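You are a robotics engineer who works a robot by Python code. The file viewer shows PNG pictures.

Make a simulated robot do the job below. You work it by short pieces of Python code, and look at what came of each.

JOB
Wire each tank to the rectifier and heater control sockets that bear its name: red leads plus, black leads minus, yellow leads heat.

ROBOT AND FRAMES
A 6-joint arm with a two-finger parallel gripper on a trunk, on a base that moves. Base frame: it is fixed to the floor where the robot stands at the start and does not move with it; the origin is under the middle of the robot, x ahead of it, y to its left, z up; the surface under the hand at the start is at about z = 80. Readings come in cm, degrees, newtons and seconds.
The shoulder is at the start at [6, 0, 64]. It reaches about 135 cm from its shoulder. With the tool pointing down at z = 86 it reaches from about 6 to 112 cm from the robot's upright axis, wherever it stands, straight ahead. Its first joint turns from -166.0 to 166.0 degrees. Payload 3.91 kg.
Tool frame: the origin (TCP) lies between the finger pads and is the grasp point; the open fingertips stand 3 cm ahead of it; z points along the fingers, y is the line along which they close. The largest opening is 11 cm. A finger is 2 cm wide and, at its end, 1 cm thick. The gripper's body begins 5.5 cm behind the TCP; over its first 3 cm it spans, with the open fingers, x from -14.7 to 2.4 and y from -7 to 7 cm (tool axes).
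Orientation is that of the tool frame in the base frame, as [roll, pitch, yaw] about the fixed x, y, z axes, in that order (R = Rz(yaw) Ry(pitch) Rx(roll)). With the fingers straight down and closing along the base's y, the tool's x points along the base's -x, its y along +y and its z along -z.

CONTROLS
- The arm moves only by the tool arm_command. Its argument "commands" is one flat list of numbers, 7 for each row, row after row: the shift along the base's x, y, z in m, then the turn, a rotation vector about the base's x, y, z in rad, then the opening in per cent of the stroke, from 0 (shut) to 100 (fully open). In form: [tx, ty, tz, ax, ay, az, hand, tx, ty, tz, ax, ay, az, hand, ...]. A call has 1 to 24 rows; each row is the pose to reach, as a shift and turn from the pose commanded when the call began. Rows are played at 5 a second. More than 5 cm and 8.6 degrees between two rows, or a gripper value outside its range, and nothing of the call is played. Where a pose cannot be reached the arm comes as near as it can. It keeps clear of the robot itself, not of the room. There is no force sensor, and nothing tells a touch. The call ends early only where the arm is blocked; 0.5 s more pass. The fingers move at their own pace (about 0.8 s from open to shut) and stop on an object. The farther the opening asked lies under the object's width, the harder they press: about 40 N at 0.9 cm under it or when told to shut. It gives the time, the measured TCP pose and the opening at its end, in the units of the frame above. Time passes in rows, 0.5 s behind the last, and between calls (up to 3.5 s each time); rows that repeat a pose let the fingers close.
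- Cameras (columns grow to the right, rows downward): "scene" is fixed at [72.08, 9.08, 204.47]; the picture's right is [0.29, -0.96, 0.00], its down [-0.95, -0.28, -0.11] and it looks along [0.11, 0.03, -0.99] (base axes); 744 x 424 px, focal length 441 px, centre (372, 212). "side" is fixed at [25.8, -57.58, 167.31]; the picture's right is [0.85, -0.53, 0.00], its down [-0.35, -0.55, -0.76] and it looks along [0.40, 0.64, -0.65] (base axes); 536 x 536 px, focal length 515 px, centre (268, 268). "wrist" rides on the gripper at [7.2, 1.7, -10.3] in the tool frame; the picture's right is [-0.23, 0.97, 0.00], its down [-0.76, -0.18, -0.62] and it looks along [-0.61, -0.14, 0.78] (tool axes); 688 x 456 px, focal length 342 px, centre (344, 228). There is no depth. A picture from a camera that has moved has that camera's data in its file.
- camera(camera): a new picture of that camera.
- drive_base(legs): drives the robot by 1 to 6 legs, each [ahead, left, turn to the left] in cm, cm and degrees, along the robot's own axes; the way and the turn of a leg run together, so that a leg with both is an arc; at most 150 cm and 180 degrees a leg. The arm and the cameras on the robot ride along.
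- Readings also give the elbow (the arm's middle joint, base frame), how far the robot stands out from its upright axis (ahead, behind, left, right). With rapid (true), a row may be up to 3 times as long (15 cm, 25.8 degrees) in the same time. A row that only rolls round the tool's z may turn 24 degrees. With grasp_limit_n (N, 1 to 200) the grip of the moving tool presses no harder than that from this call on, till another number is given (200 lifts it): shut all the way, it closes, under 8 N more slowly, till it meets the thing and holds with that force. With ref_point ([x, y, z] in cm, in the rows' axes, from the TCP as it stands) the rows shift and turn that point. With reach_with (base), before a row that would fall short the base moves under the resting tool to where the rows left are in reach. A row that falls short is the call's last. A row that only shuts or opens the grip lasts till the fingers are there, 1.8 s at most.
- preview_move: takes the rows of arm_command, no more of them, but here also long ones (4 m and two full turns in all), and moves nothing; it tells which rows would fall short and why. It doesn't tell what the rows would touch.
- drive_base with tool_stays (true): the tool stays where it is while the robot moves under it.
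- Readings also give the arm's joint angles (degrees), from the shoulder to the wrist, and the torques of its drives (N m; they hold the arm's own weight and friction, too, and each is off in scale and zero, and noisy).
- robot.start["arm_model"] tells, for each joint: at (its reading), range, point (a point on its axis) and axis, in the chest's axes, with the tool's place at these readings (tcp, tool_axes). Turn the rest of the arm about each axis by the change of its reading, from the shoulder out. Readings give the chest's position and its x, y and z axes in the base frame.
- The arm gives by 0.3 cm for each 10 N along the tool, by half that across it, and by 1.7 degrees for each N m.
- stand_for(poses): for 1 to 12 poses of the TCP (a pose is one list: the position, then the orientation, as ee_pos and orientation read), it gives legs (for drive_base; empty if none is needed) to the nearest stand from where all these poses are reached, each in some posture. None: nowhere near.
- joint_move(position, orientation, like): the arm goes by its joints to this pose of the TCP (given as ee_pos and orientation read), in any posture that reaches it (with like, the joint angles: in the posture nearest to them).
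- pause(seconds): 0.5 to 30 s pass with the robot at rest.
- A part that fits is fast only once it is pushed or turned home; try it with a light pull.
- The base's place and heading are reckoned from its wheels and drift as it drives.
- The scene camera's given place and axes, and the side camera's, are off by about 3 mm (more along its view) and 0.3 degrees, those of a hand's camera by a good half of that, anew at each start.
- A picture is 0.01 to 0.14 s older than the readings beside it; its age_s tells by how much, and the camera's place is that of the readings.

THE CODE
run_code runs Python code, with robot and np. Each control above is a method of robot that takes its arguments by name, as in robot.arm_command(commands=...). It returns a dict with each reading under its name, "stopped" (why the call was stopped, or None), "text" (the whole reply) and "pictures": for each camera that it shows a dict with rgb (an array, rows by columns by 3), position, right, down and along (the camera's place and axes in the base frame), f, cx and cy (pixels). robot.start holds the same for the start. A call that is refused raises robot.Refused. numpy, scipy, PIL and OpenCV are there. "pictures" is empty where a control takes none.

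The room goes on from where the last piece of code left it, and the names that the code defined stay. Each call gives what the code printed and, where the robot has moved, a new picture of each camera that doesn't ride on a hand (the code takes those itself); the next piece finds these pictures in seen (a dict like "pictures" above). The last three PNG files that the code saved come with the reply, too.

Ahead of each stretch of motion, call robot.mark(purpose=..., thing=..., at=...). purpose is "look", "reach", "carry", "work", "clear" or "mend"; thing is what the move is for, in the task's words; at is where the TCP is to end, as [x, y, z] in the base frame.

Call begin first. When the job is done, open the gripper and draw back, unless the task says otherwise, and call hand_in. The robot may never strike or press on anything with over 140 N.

Request:
begin()

```text
The code runs in /workdir/runs/start0.
t: 0.0
ee_pos: [55.76, 20.34, 117.38]
orientation: [-180.0, -0.1, 179.8]
gripper_width: 11.0
joint angles: [-22.2, -4.0, 0.0, 83.4, -0.1, 100.5, 22.2]
joint torques: [-0.62, -19.81, 1.64, -20.68, 0.03, -0.14, 0.09]
elbow: [6.52, 0.08, 123.52]
robot x, y, heading: [-0.14, 0.06, -0.2]
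stands out: [70.7, 30.5, 30.5, 30.5]
chest position: [6.16, 0.12, 63.92]
chest axes: [[1.0, 0.0, -0.0025], [0.0, 1.0, -0.0006], [0.0025, 0.0006, 1.0]]
at 0 s; pictures: scene, side
```

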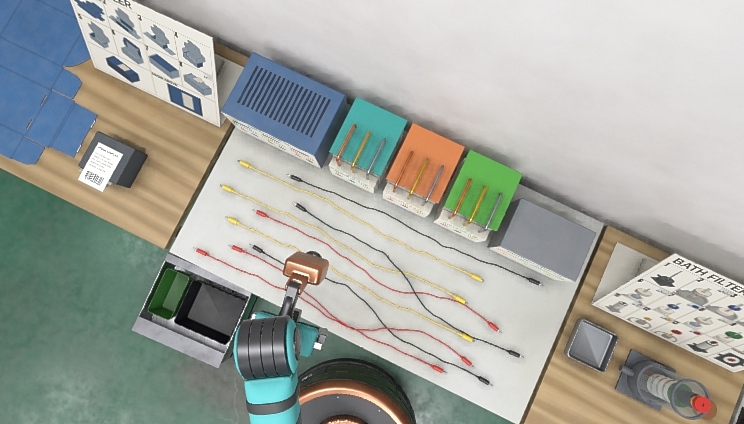

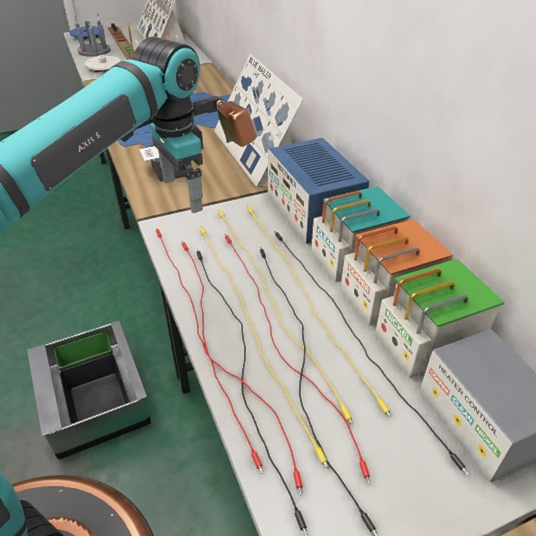

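```python
import numpy as np, cv2, json
from PIL import Image
st=robot.start
print(st.keys())
print({k:v for k,v in st.items() if k not in('pictures','text')})
print(st['text'])
for n,p in st['pictures'].items(): print(n,{k:v for k,v in p.items() if k!='rgb'})
def save(img,name,crop=None,s=3):
    a=img
    if crop: a=a[crop[1]:crop[3],crop[0]:crop[2]]
    a=cv2.resize(a,None,fx=s,fy=s,interpolation=cv2.INTER_CUBIC)
    Image.fromarray(a).save(name)
w=robot.camera(camera='wrist')
print(w.keys(), {k:v for k,v in w['pictures']['wrist'].items() if k!='rgb'})
save(w['pictures']['wrist']['rgb'],'w.png',s=2)
save(st['pictures']['scene']['rgb'],'sc.png',(160,40,620,424),3)
save(st['pictures']['side']['rgb'],'si.png',(130,120,536,536),3)
```

```text
dict_keys(['stopped', 'text', 't', 'ee_pos', 'orientation', 'gripper_width', 'joint angles', 'joint torques', 'elbow', 'robot x, y, heading', 'stands out', 'chest position', 'chest axes', 'pictures', 'arm_model'])
{'stopped': None, 't': 0.0, 'ee_pos': [55.76, 20.34, 117.38], 'orientation': [-180.0, -0.1, 179.8], 'gripper_width': 11.0, 'joint angles': [-22.2, -4.0, 0.0, 83.4, -0.1, 100.5, 22.2], 'joint torques': [-0.62, -19.81, 1.64, -20.68, 0.03, -0.14, 0.09], 'elbow': [6.52, 0.08, 123.52], 'robot x, y, heading': [-0.14, 0.06, -0.2], 'stands out': [70.7, 30.5, 30.5, 30.5], 'chest position': [6.16, 0.12, 63.92], 'chest axes': [[1.0, 0.0, -0.0025], [0.0, 1.0, -0.0006], [0.0025, 0.0006, 1.0]], 'arm_model': {'at': [-22.24, -3.98, 0.0, 83.43, -0.07, 100.45, 22.21], 'range': [[-164.0, 164.0], [-84.0, 118.0], [0.0, 0.0], [2.0, 147.0], [-164.0, 164.0], [-115.0, 115.0], [-172.0, 172.0]], 'point': [[-0.12, -0.03, -14.93], [-0.16, -0.04, 0.07], [-1.35, -0.52, 17.81], [0.15, 0.11, 59.53], [15.28, 6.3, 67.32], [49.12, 20.14, 74.23], [49.15, 20.14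, 67.23]], 'axis': [[0.0025, 0.0006, -1.0], [-0.3785, 0.9256, -0.0004], [0.0, 0.0, 0.0], [-0.3785, 0.9256, -0.0004], [0.9095, 0.3719, 0.1857], [-0.3783, 0.9257, -0.0015], [0.0046, 0.0003, -1.0]], 'slides': [False, False, False, False, False, False, False], 'tcp': [49.22, 20.14, 53.73], 'tool_axes': [[-1.0, -0.0003, -0.0046], [-0.0003, 1.0, 0.0003], [0.0046, 0.0003, -1.0]]}}
t: 0.0
ee_pos: [55.76, 20.34, 117.38]
orientation: [-180.0, -0.1, 179.8]
gripper_width: 11.0
joint angles: [-22.2, -4.0, 0.0, 83.4, -0.1, 100.5, 22.2]
joint torques: [-0.62, -19.81, 1.64, -20.68, 0.03, -0.14, 0.09]
elbow: [6.52, 0.08, 123.52]
robot x, y, heading: [-0.14, 0.06, -0.2]
stands out: [70.7, 30.5, 30.5, 30.5]
chest position: [6.16, 0.12, 63.92]
chest axes: [[1.0, 0.0, -0.0025], [0.0, 1.0, -0.0006], [0.0025, 0.0006, 1.0]]
scene {'position': array([ 72.08,   9.08, 204.47]), 'right': array([ 0.2852, -0.9585,  0.    ]), 'down': array([-0.9526, -0.2835, -0.11  ]), 'along': array([ 0.1054,  0.0314, -0.9939]), 'f': 441.0, 'cx': 372.0, 'cy': 212.0, 'age_s': 0.114}
wrist {'position': array([ 48.46,  21.97, 127.56]), 'right': array([ 2.280e-01,  9.737e-01, -4.000e-04]), 'down': array([ 0.7615, -0.178 ,  0.6232]), 'along': array([ 0.6067, -0.1424, -0.7821]), 'f': 341.6, 'cx': 344.0, 'cy': 228.0, 'age_s': 0.045}
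side {'position': array([ 25.8 , -57.58, 167.31]), 'right': array([ 0.8465, -0.5323,  0.    ]), 'down': array([-0.347 , -0.5517, -0.7584]), 'along': array([ 0.4037,  0.642 , -0.6518]), 'f': 515.1, 'cx': 268.0, 'cy': 268.0, 'age_s': 0.086}
dict_keys(['stopped', 'text', 'taken', 'pictures']) {'position': array([ 48.46,  21.97, 127.56]), 'right': array([ 2.280e-01,  9.737e-01, -4.000e-04]), 'down': array([ 0.7615, -0.178 ,  0.6232]), 'along': array([ 0.6067, -0.1424, -0.7821]), 'f': 341.6, 'cx': 344.0, 'cy': 228.0, 'age_s': 0.045}
at 0 s; pictures: w.png, sc.png, si.png
```

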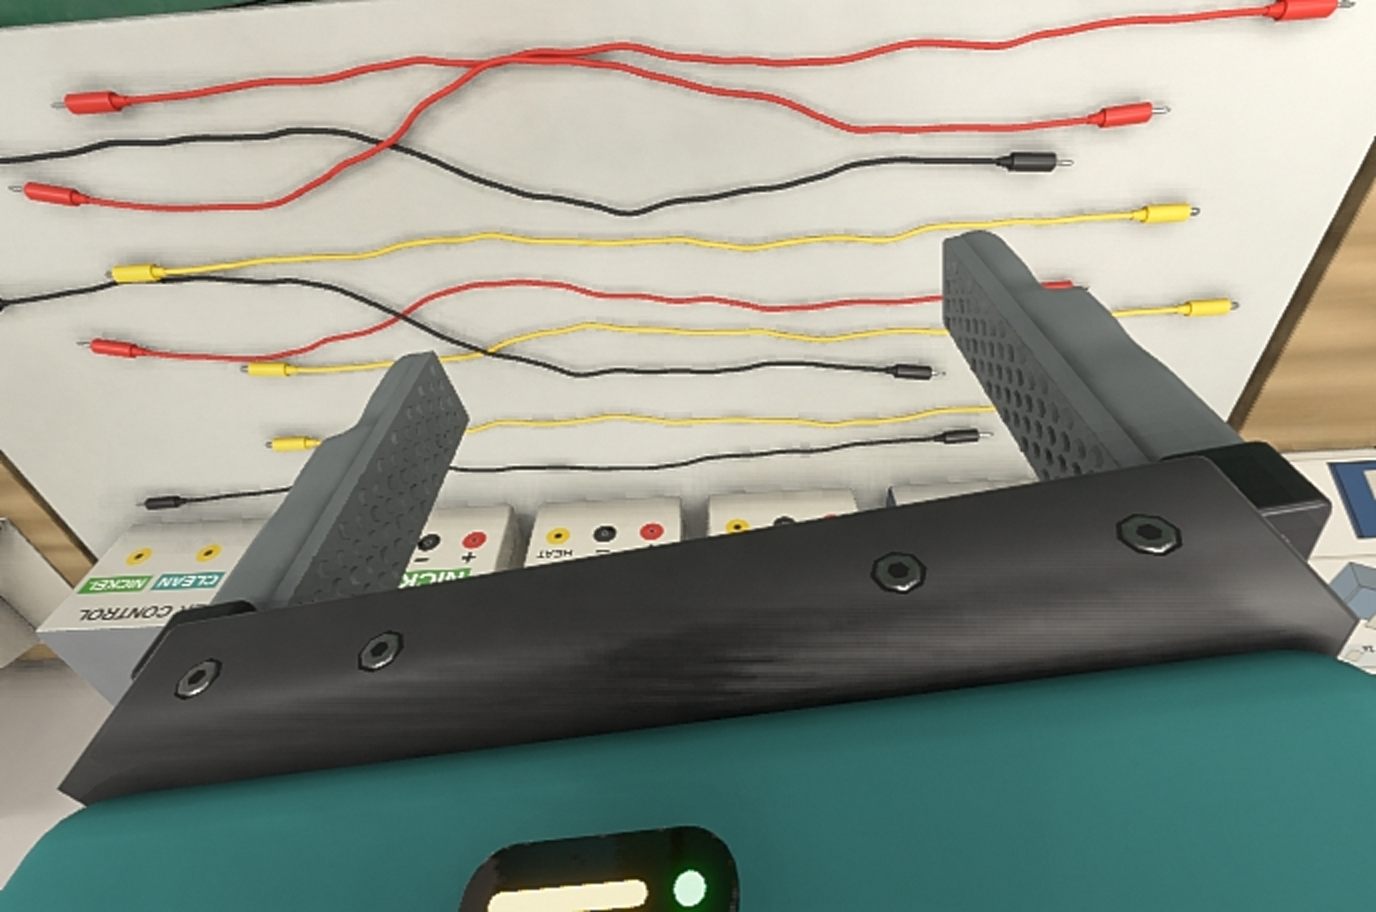

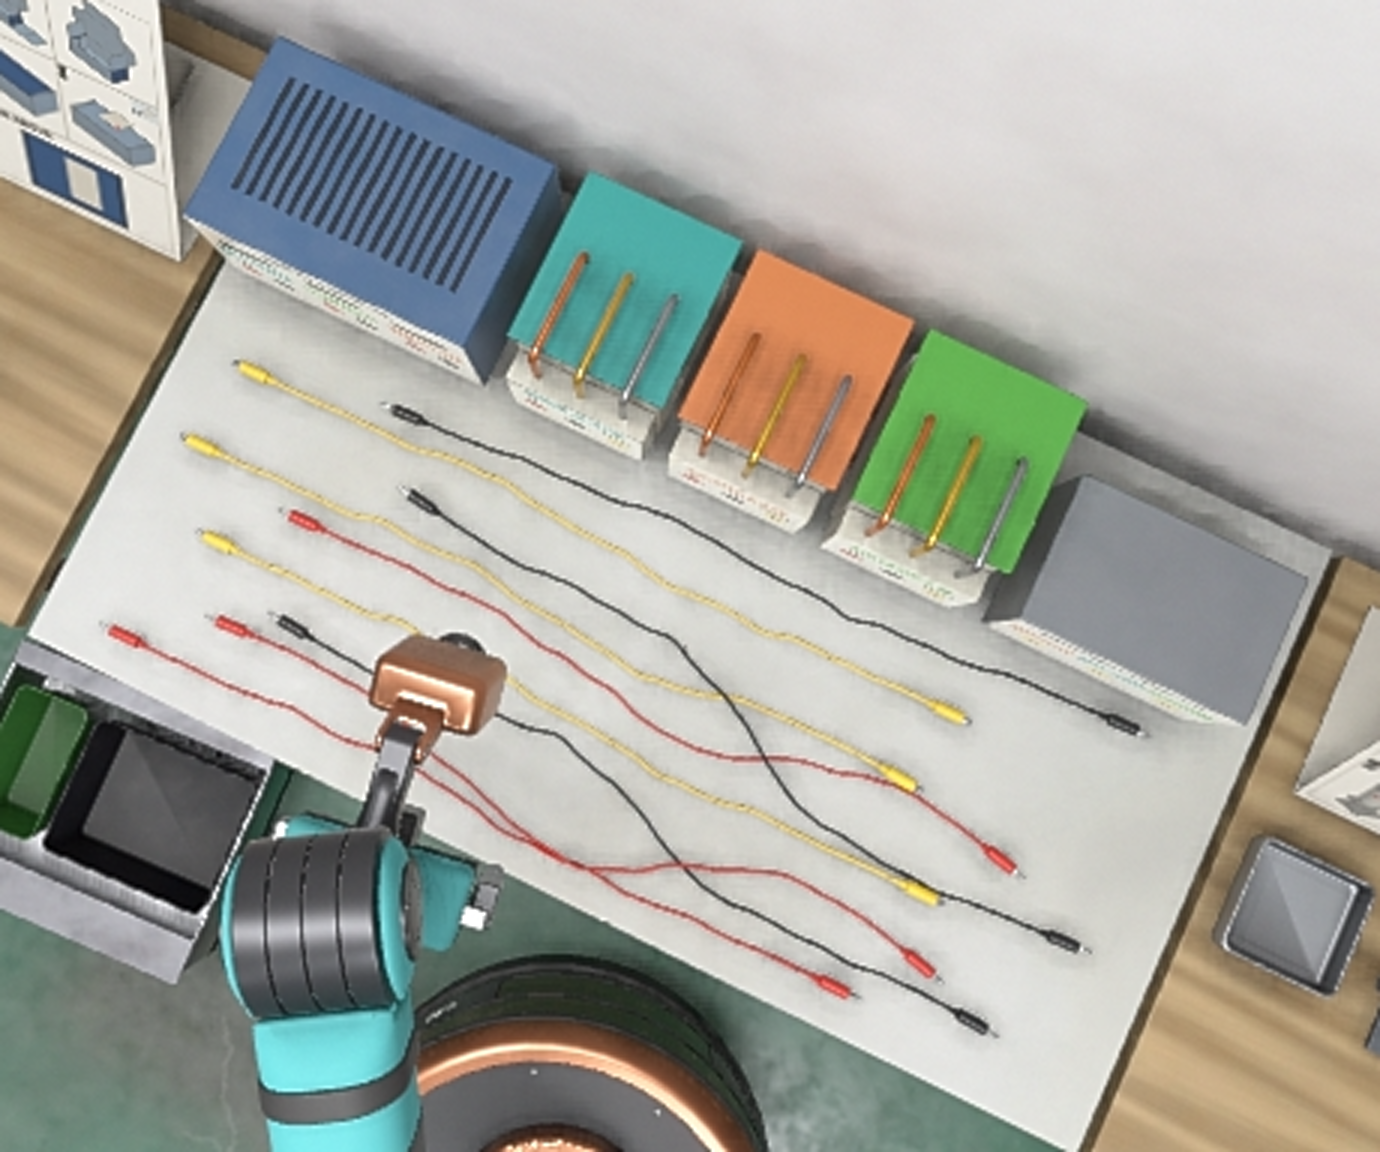

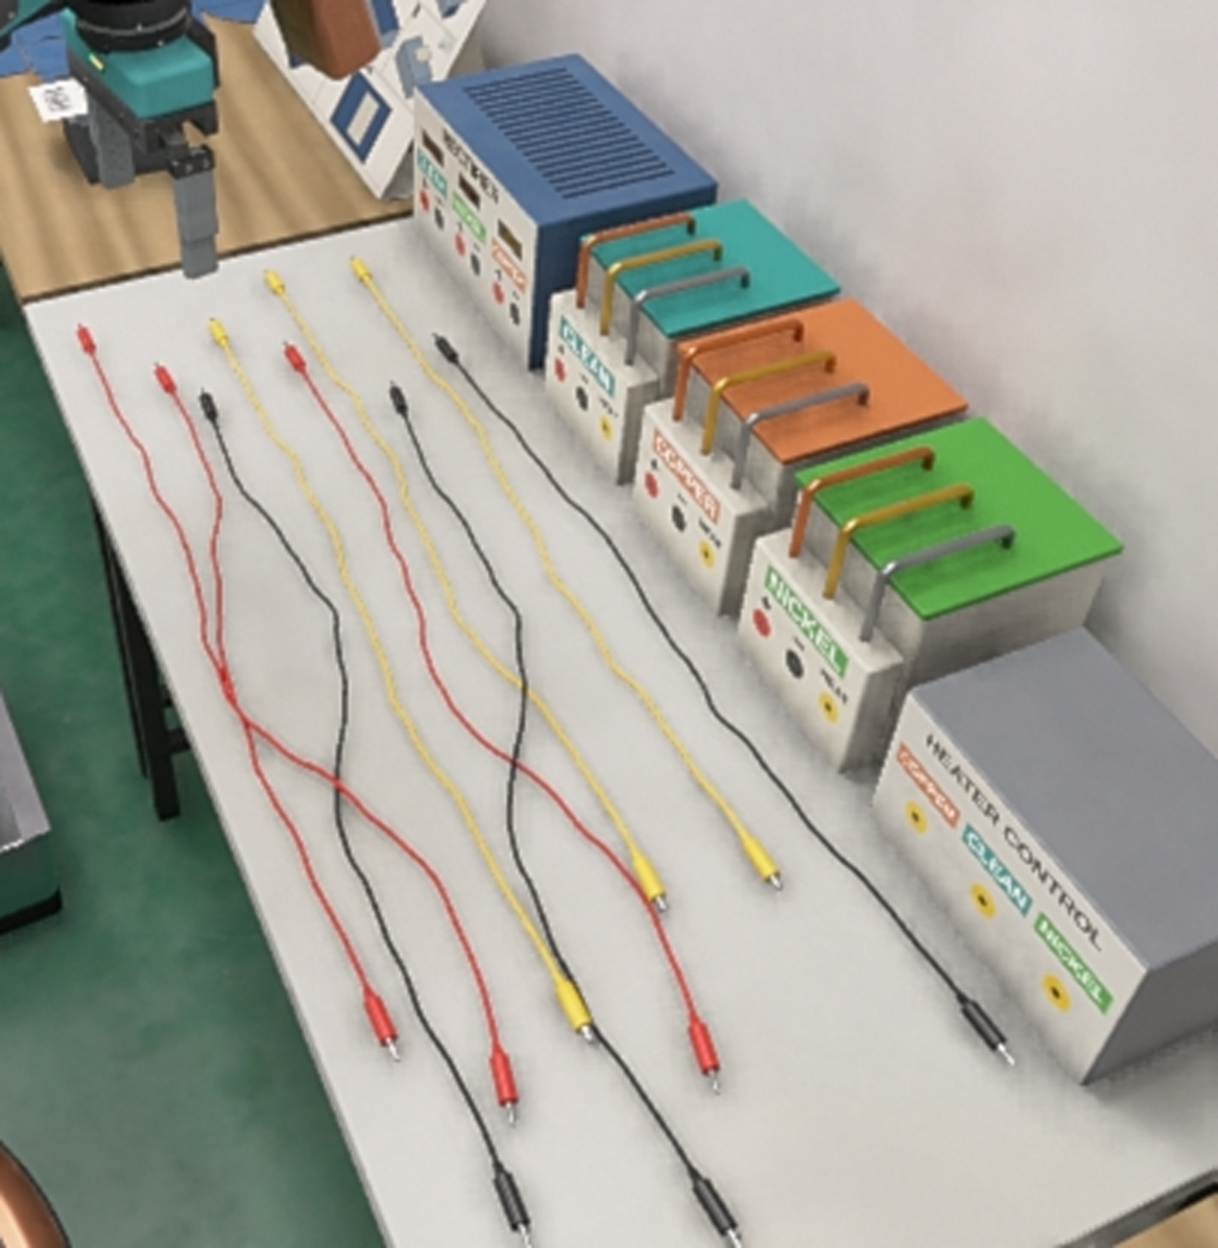

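```python
SC=st['pictures']['scene']; SI=st['pictures']['side']; W0=w['pictures']['wrist']
def proj(c,P):
    P=np.asarray(P,float); d=P-c['position']
    z=d@c['along']
    return np.stack([c['cx']+c['f']*(d@c['right'])/z, c['cy']+c['f']*(d@c['down'])/z],-1)
def ray(c,p):
    d=c['along']+c['right']*(p[0]-c['cx'])/c['f']+c['down']*(p[1]-c['cy'])/c['f']
    return np.array(c['position'],float), d/np.linalg.norm(d)
def onz(c,p,z):
    o,d=ray(c,p); return o+d*(z-o[2])/d[2]
def tri(obs):
    A=np.zeros((3,3));b=np.zeros(3)
    for c,p in obs:
        o,d=ray(c,p);M=np.eye(3)-np.outer(d,d);A+=M;b+=M@o
    X=np.linalg.solve(A,b)
    return X,[np.round(proj(c,X)-np.array(p),1) for c,p in obs]
def zoom(img,name,crop,s=6,grid=10,marks=None):
    x0,y0,x1,y1=crop
    a=cv2.resize(np.ascontiguousarray(img[y0:y1,x0:x1]),None,fx=s,fy=s,interpolation=cv2.INTER_CUBIC)
    if grid:
        for x in range((x0//grid+1)*grid,x1,grid):
            X=int((x-x0)*s); cv2.line(a,(X,0),(X,8),(255,0,255),1)
            if x%(2*grid)==0: cv2.putText(a,str(x),(X-12,20),0,0.4,(255,0,255),1)
        for y in range((y0//grid+1)*grid,y1,grid):
            Y=int((y-y0)*s); cv2.line(a,(0,Y),(8,Y),(255,0,255),1)
            if y%(2*grid)==0: cv2.putText(a,str(y),(10,Y+4),0,0.4,(255,0,255),1)
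    if marks is not None:
        for m in marks:
            X,Y=int(round((m[0]-x0)*s)),int(round((m[1]-y0)*s))
            cv2.drawMarker(a,(X,Y),(0,255,255),cv2.MARKER_CROSS,9,1)
    if name: Image.fromarray(a).save(name)
    return a
zoom(SI['rgb'],'a.png',(100,30,280,220),6,marks=[proj(SI,W0['position']),proj(SI,st['ee_pos'])])
zoom(SI['rgb'],'b.png',(255,130,405,330),6)
zoom(SI['rgb'],'c.png',(360,260,536,490),6)
print(proj(SI,W0['position']),proj(SC,W0['position']))
```

```text
[129.47191958 138.79225926] [258.76984605 373.95095574]
at 0 s; pictures: a.png, b.png, c.png
```

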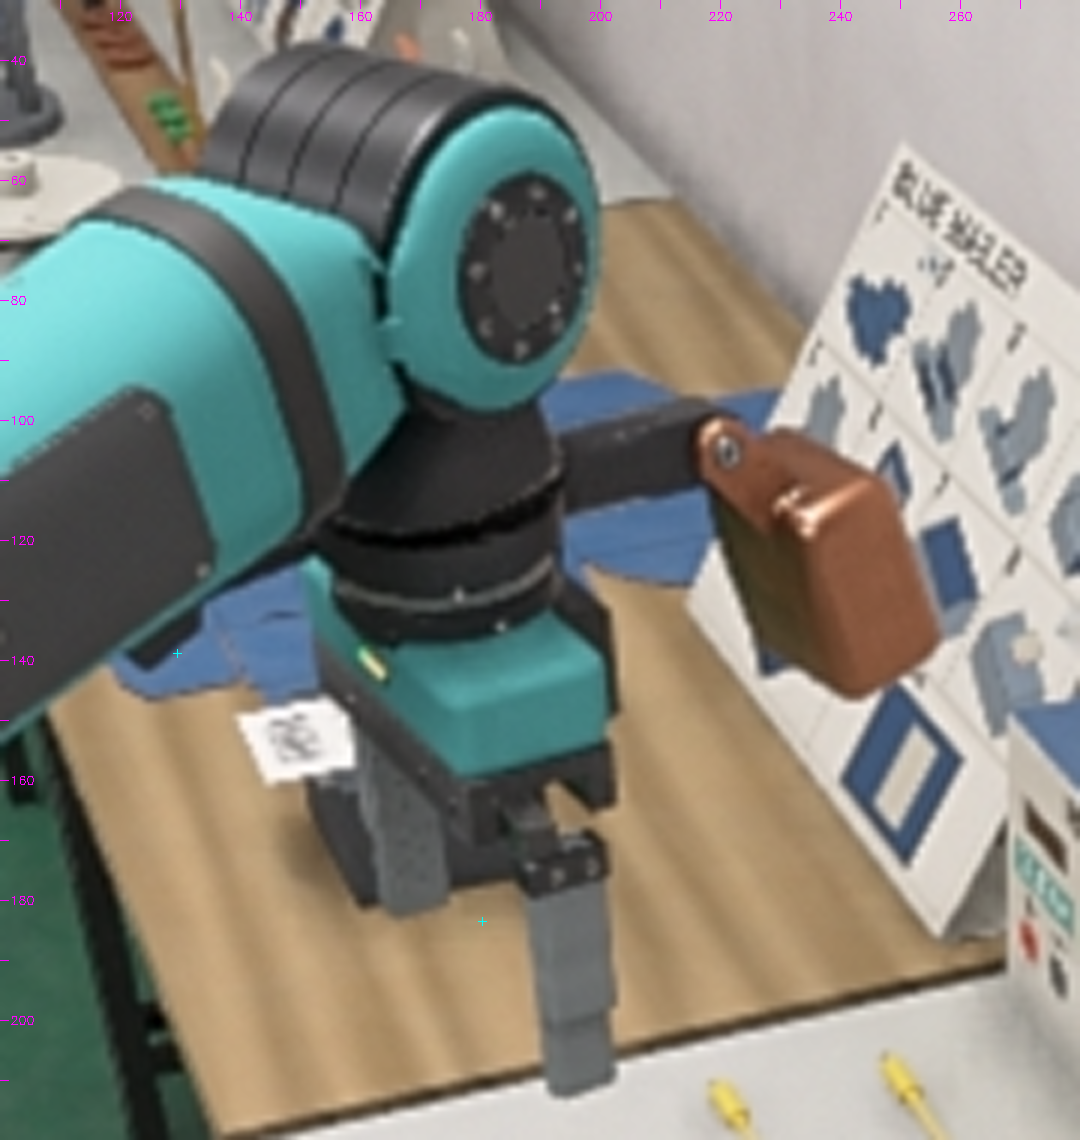

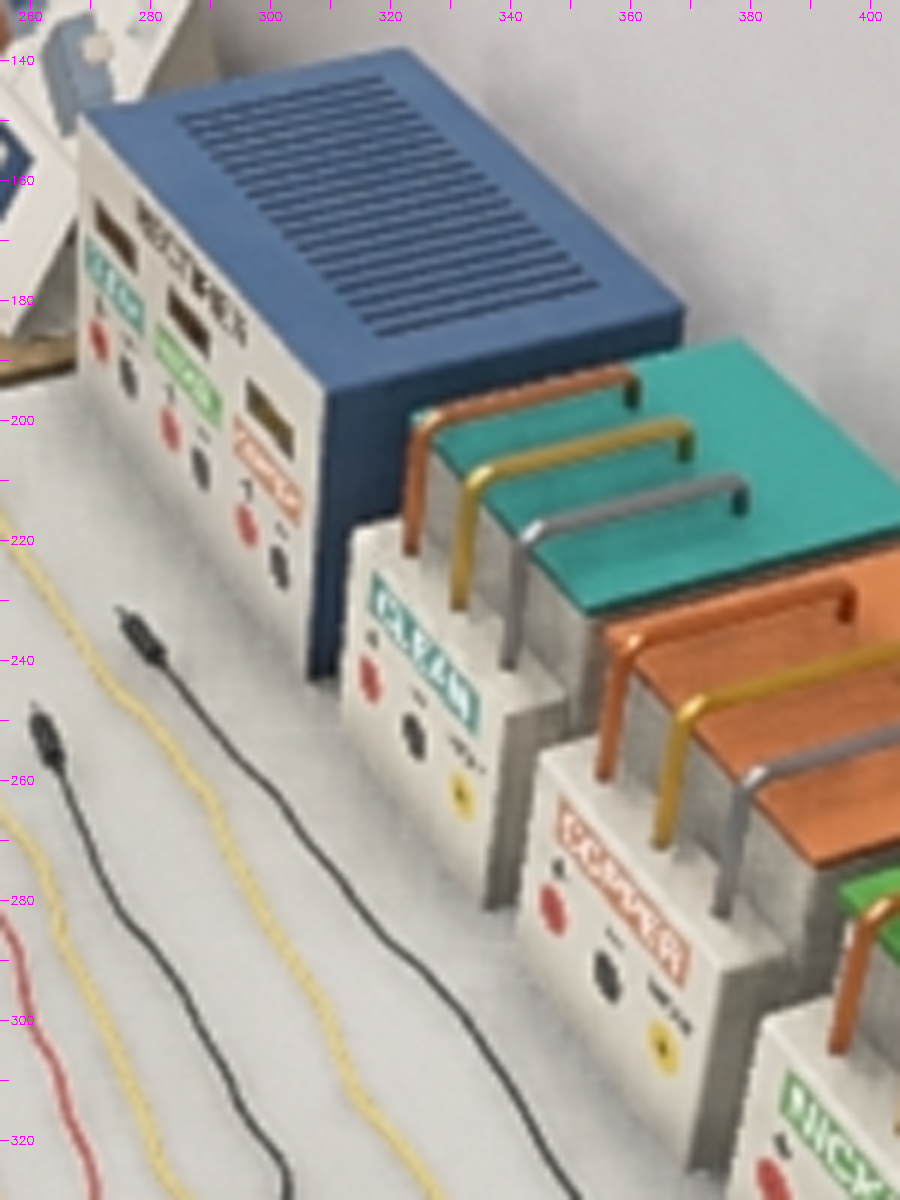

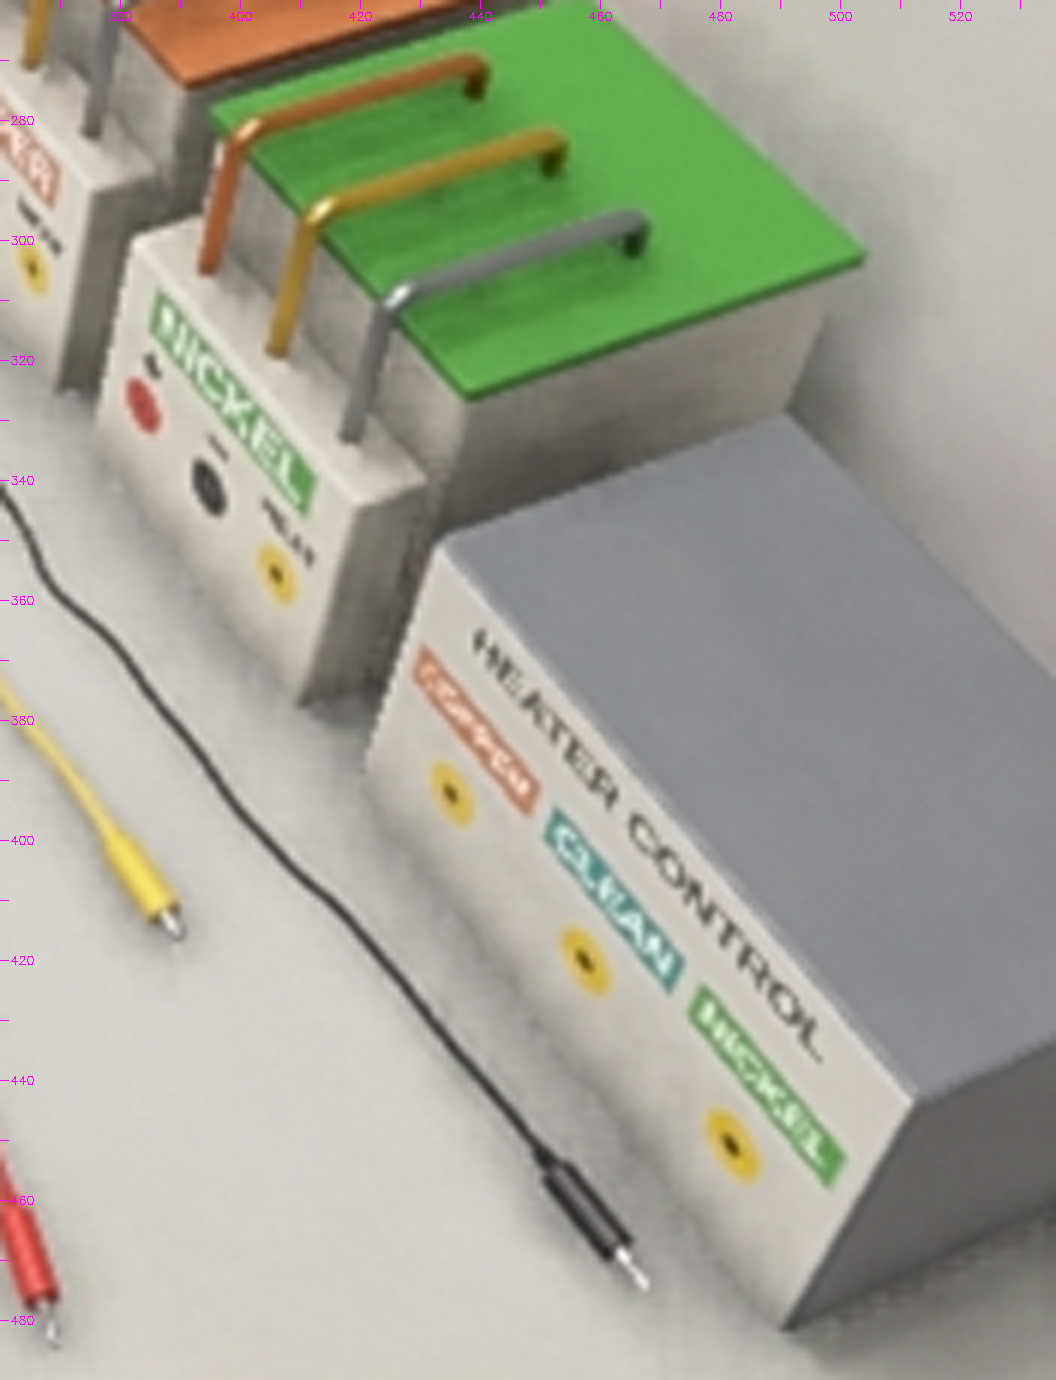

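```python
zoom(SC['rgb'],'a.png',(210,45,420,225),6)
zoom(SC['rgb'],'b.png',(400,130,610,310),6)
zoom(SC['rgb'],'c.png',(220,235,360,400),7,marks=[proj(SC,W0['position']),proj(SC,st['ee_pos'])])
```

```text
at 0 s; pictures: a.png, b.png, c.png
```

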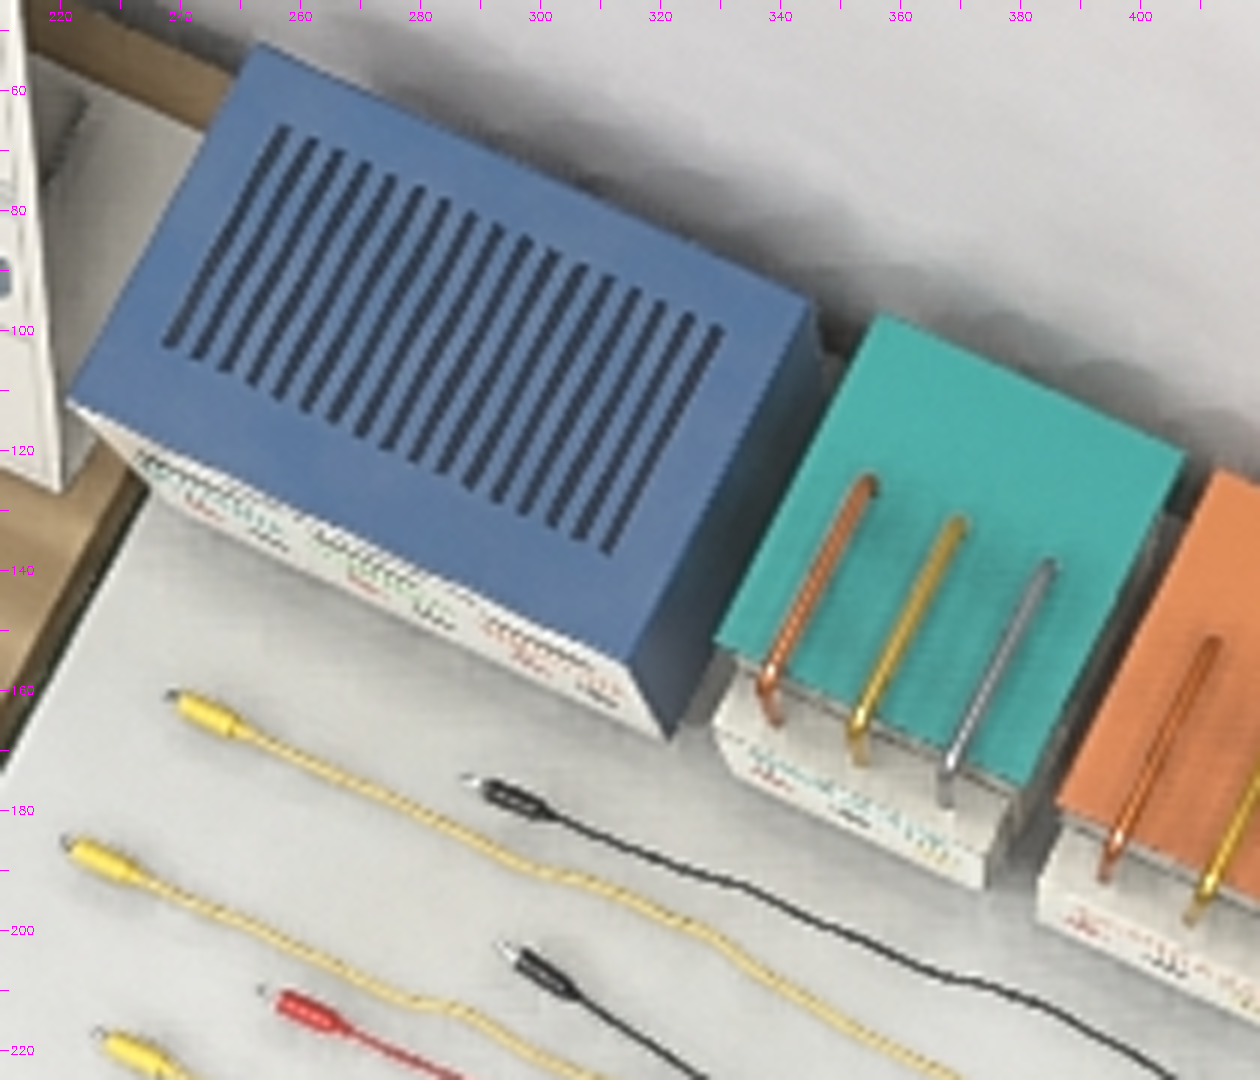

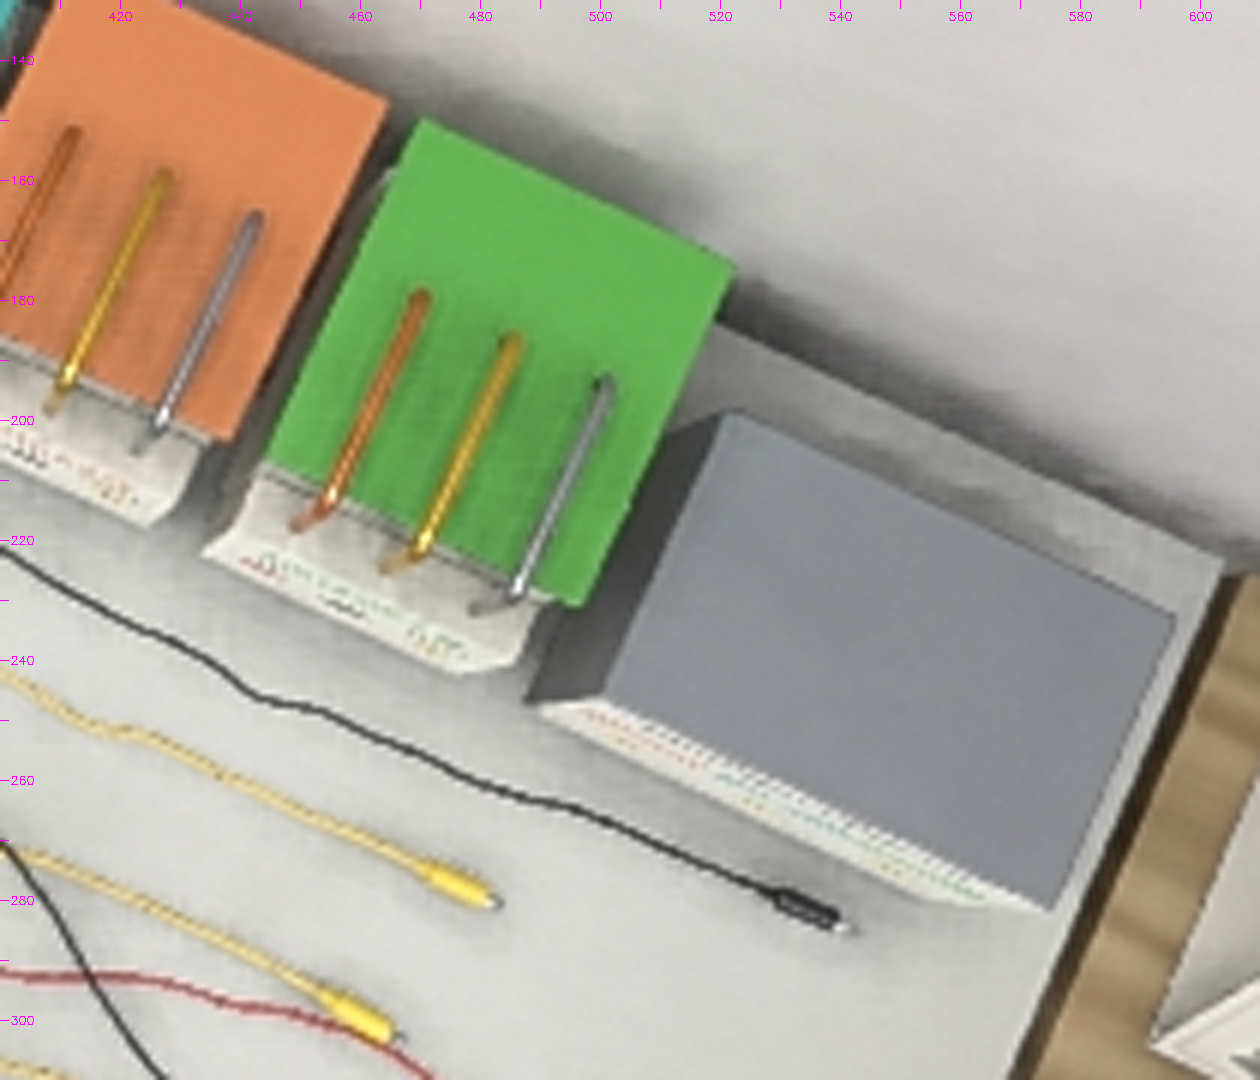

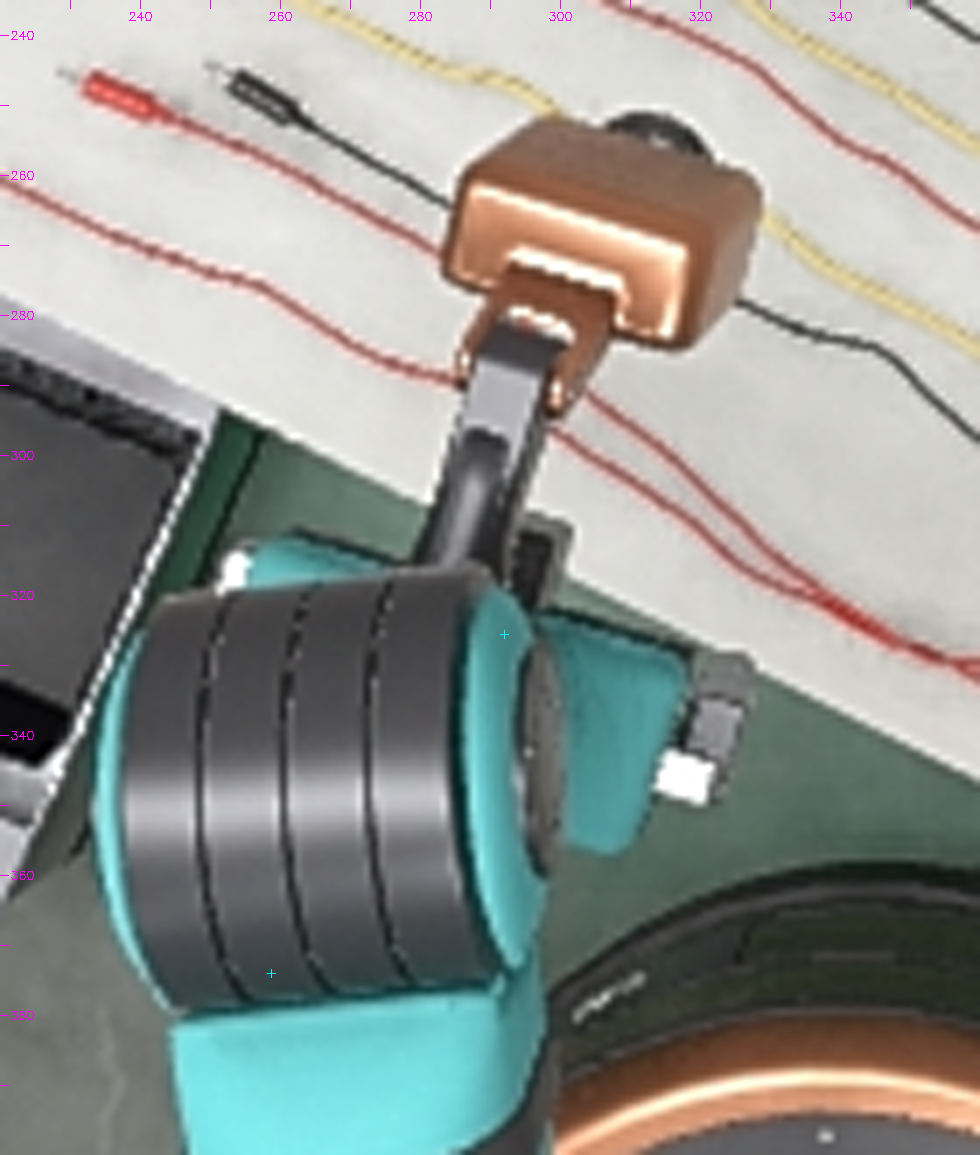

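```python
np.set_printoptions(precision=2,suppress=True,linewidth=150)
pts={'R_fl':((268.3,148.7),(221,111.7)),'R_bl':((322.2,137.8),(253.3,52)),'R_br':((369.3,180.8),(345.3,95.5)),'R_fr':((309.7,195),(314.7,155.8)),'R_frb':((306.2,243.3),(321.7,168.7)),
'H_fl':((433.3,350.3),(500.5,246.2)),'H_fr':((513,443.8),(575.3,282)),'H_bl':((490.8,328.3),(520.8,198)),
'T1_bl':((378,186.3),(356.7,97)),'T1_fr':((352.5,232),(380.8,176.3)),'T1_fl':((323.3,198.7),(329.2,151.7)),
'T3_fl':((395,278),(443.7,207)),'T3_fr':((438,325.8),(497,231.2)),'T3_br':((504.7,302.8),(522.8,174.2)),
'rod3':((426.3,309.5),(486.2,228.3)),'rod2':((412.9,295.3),(470.5,221.5)),'rod1':((401.3,282),(455,214)),
'T3box_fr':((419.7,344.5),(485.5,240.5)),
'hinge':((221.3,105.3),(299.5,292.5)),'cu_top_r':((234.5,117.5),(317.5,284)),'cu_top_rf':((246,110),(319.5,269)),'cu_bot_f':((257,135.5),(328.5,262))}
G={}
for k,(a,b) in pts.items():
    X,r=tri([(SI,a),(SC,b)]);G[k]=X;print(k,X,r)
from scipy.spatial.transform import Rotation as Rot
def Rof(o): return Rot.from_euler('xyz',o,degrees=True).as_matrix()
R0=Rof(st['orientation']);p0=np.array(st['ee_pos'])
for k in ['hinge','cu_top_r','cu_top_rf','cu_bot_f']: print(k,R0.T@(G[k]-p0))
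d=G['R_fl']-G['H_fr'];print(np.degrees(np.arctan2(d[1],d[0])))
# side silhouettes on planes y=const
def ony(c,p,y):
    o,d=ray(c,p); return o+d*(y-o[1])/d[1]
for nm,p,y in [('cu bottom rear',(242,146.5),-3),('cu bottom front',(257,136),-3),('cu top front',(246,110),-3),('cu top rear',(234.5,117),-3),('cam a',(124,142),0.5),('cam b',(120.5,138),1.7),('cam c',(134,133),0.5),('tipL',(190.5,211.5),-6.5),('tipR',(202.7,210),-6.5)]:
    print(nm,R0.T@(ony(SI,p,p0[1]+y)-p0))
```

```text
R_fl [97.09 55.96 97.12] [array([-0.6, -0. ]), array([ 0.5, -0.4])]
R_bl [114.29  53.17  97.1 ] [array([-0.3,  0. ]), array([ 0.3, -0.2])]
R_br [110.11  27.26  96.98] [array([-0.8,  0.1]), array([ 0.7, -0.5])]
R_fr [93.05 30.05 96.94] [array([-0.7,  0. ]), array([ 0.6, -0.4])]
R_frb [92.98 30.08 81.61] [array([-0.5,  0. ]), array([ 0.3, -0.3])]
H_fl [ 84.88 -20.91  93.47] [array([-0.9,  0. ]), array([ 0.5, -0.3])]
H_fr [ 81.62 -41.16  93.21] [array([-1.2,  0. ]), array([ 0.7, -0.3])]
H_bl [ 98.26 -22.83  93.46] [array([-1.4,  0.1]), array([ 0.9, -0.5])]
T1_bl [110.69  24.44  96.59] [array([-0.8,  0.1]), array([ 0.6, -0.5])]
T1_fr [92.88 12.85 96.3 ] [array([-0.7,  0. ]), array([ 0.5, -0.4])]
T1_fl [95.05 26.94 96.86] [array([-0.5,  0. ]), array([ 0.4, -0.3])]
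T3_fl [89.97 -4.28 96.43] [array([-1.3,  0.1]), array([ 0.9, -0.6])]
T3_fr [ 87.9  -18.43  96.11] [array([-0.8,  0.1]), array([ 0.5, -0.3])]
T3_br [103.55 -21.01  96.08] [array([-1. ,  0.1]), array([ 0.7, -0.3])]
rod3 [ 87.56 -15.28  97.93] [array([-0.8,  0.1]), array([ 0.5, -0.3])]
rod2 [ 88.06 -11.18  98.06] [array([-0.8,  0.1]), array([ 0.5, -0.3])]
rod1 [88.78 -7.12 98.08] [array([-0.9,  0.1]), array([ 0.6, -0.4])]
T3box_fr [ 85.44 -17.42  91.34] [array([-0.8,  0. ]), array([ 0.5, -0.3])]
hinge [ 64.02  18.84 131.01] [array([-2. , -0.3]), array([ 1.6, -1.4])]
cu_top_r [ 65.73  16.79 129.13] [array([-0.1,  0. ]), array([ 0., -0.])]
cu_top_rf [ 68.26  17.14 129.76] [array([-0.,  0.]), array([ 0., -0.])]
cu_bot_f [ 69.79  16.41 124.88] [array([-0.9, -0. ]), array([ 0.7, -0.6])]
hinge [ -8.24  -1.47 -13.64]
cu_top_r [ -9.96  -3.52 -11.77]
cu_top_rf [-12.49  -3.15 -12.4 ]
cu_bot_f [-14.03  -3.88  -7.53]
80.95035943887866
cu bottom rear [-11.56  -2.96  -5.61]
cu bottom front [-14.77  -2.95  -6.83]
cu top front [-12.61  -2.96 -12.3 ]
cu top rear [-10.28  -2.96 -11.57]
cam a [  8.64   0.47 -10.42]
cam b [  8.76   1.67 -10.65]
cam c [  6.72   0.48 -11.51]
tipL [ 1.24 -6.5   1.96]
tipR [-1.12 -6.5   2.49]
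at 0 s; pictures: none, as the robot has not moved
```

```python
zoom(W0['rgb'],'a.png',(0,10,330,270),4,grid=20)
zoom(W0['rgb'],'b.png',(420,0,688,240),5,grid=20)
zoom(SI['rgb'],'c.png',(240,385,400,536),7)
```

```text
at 0 s; pictures: a.png, b.png, c.png
```

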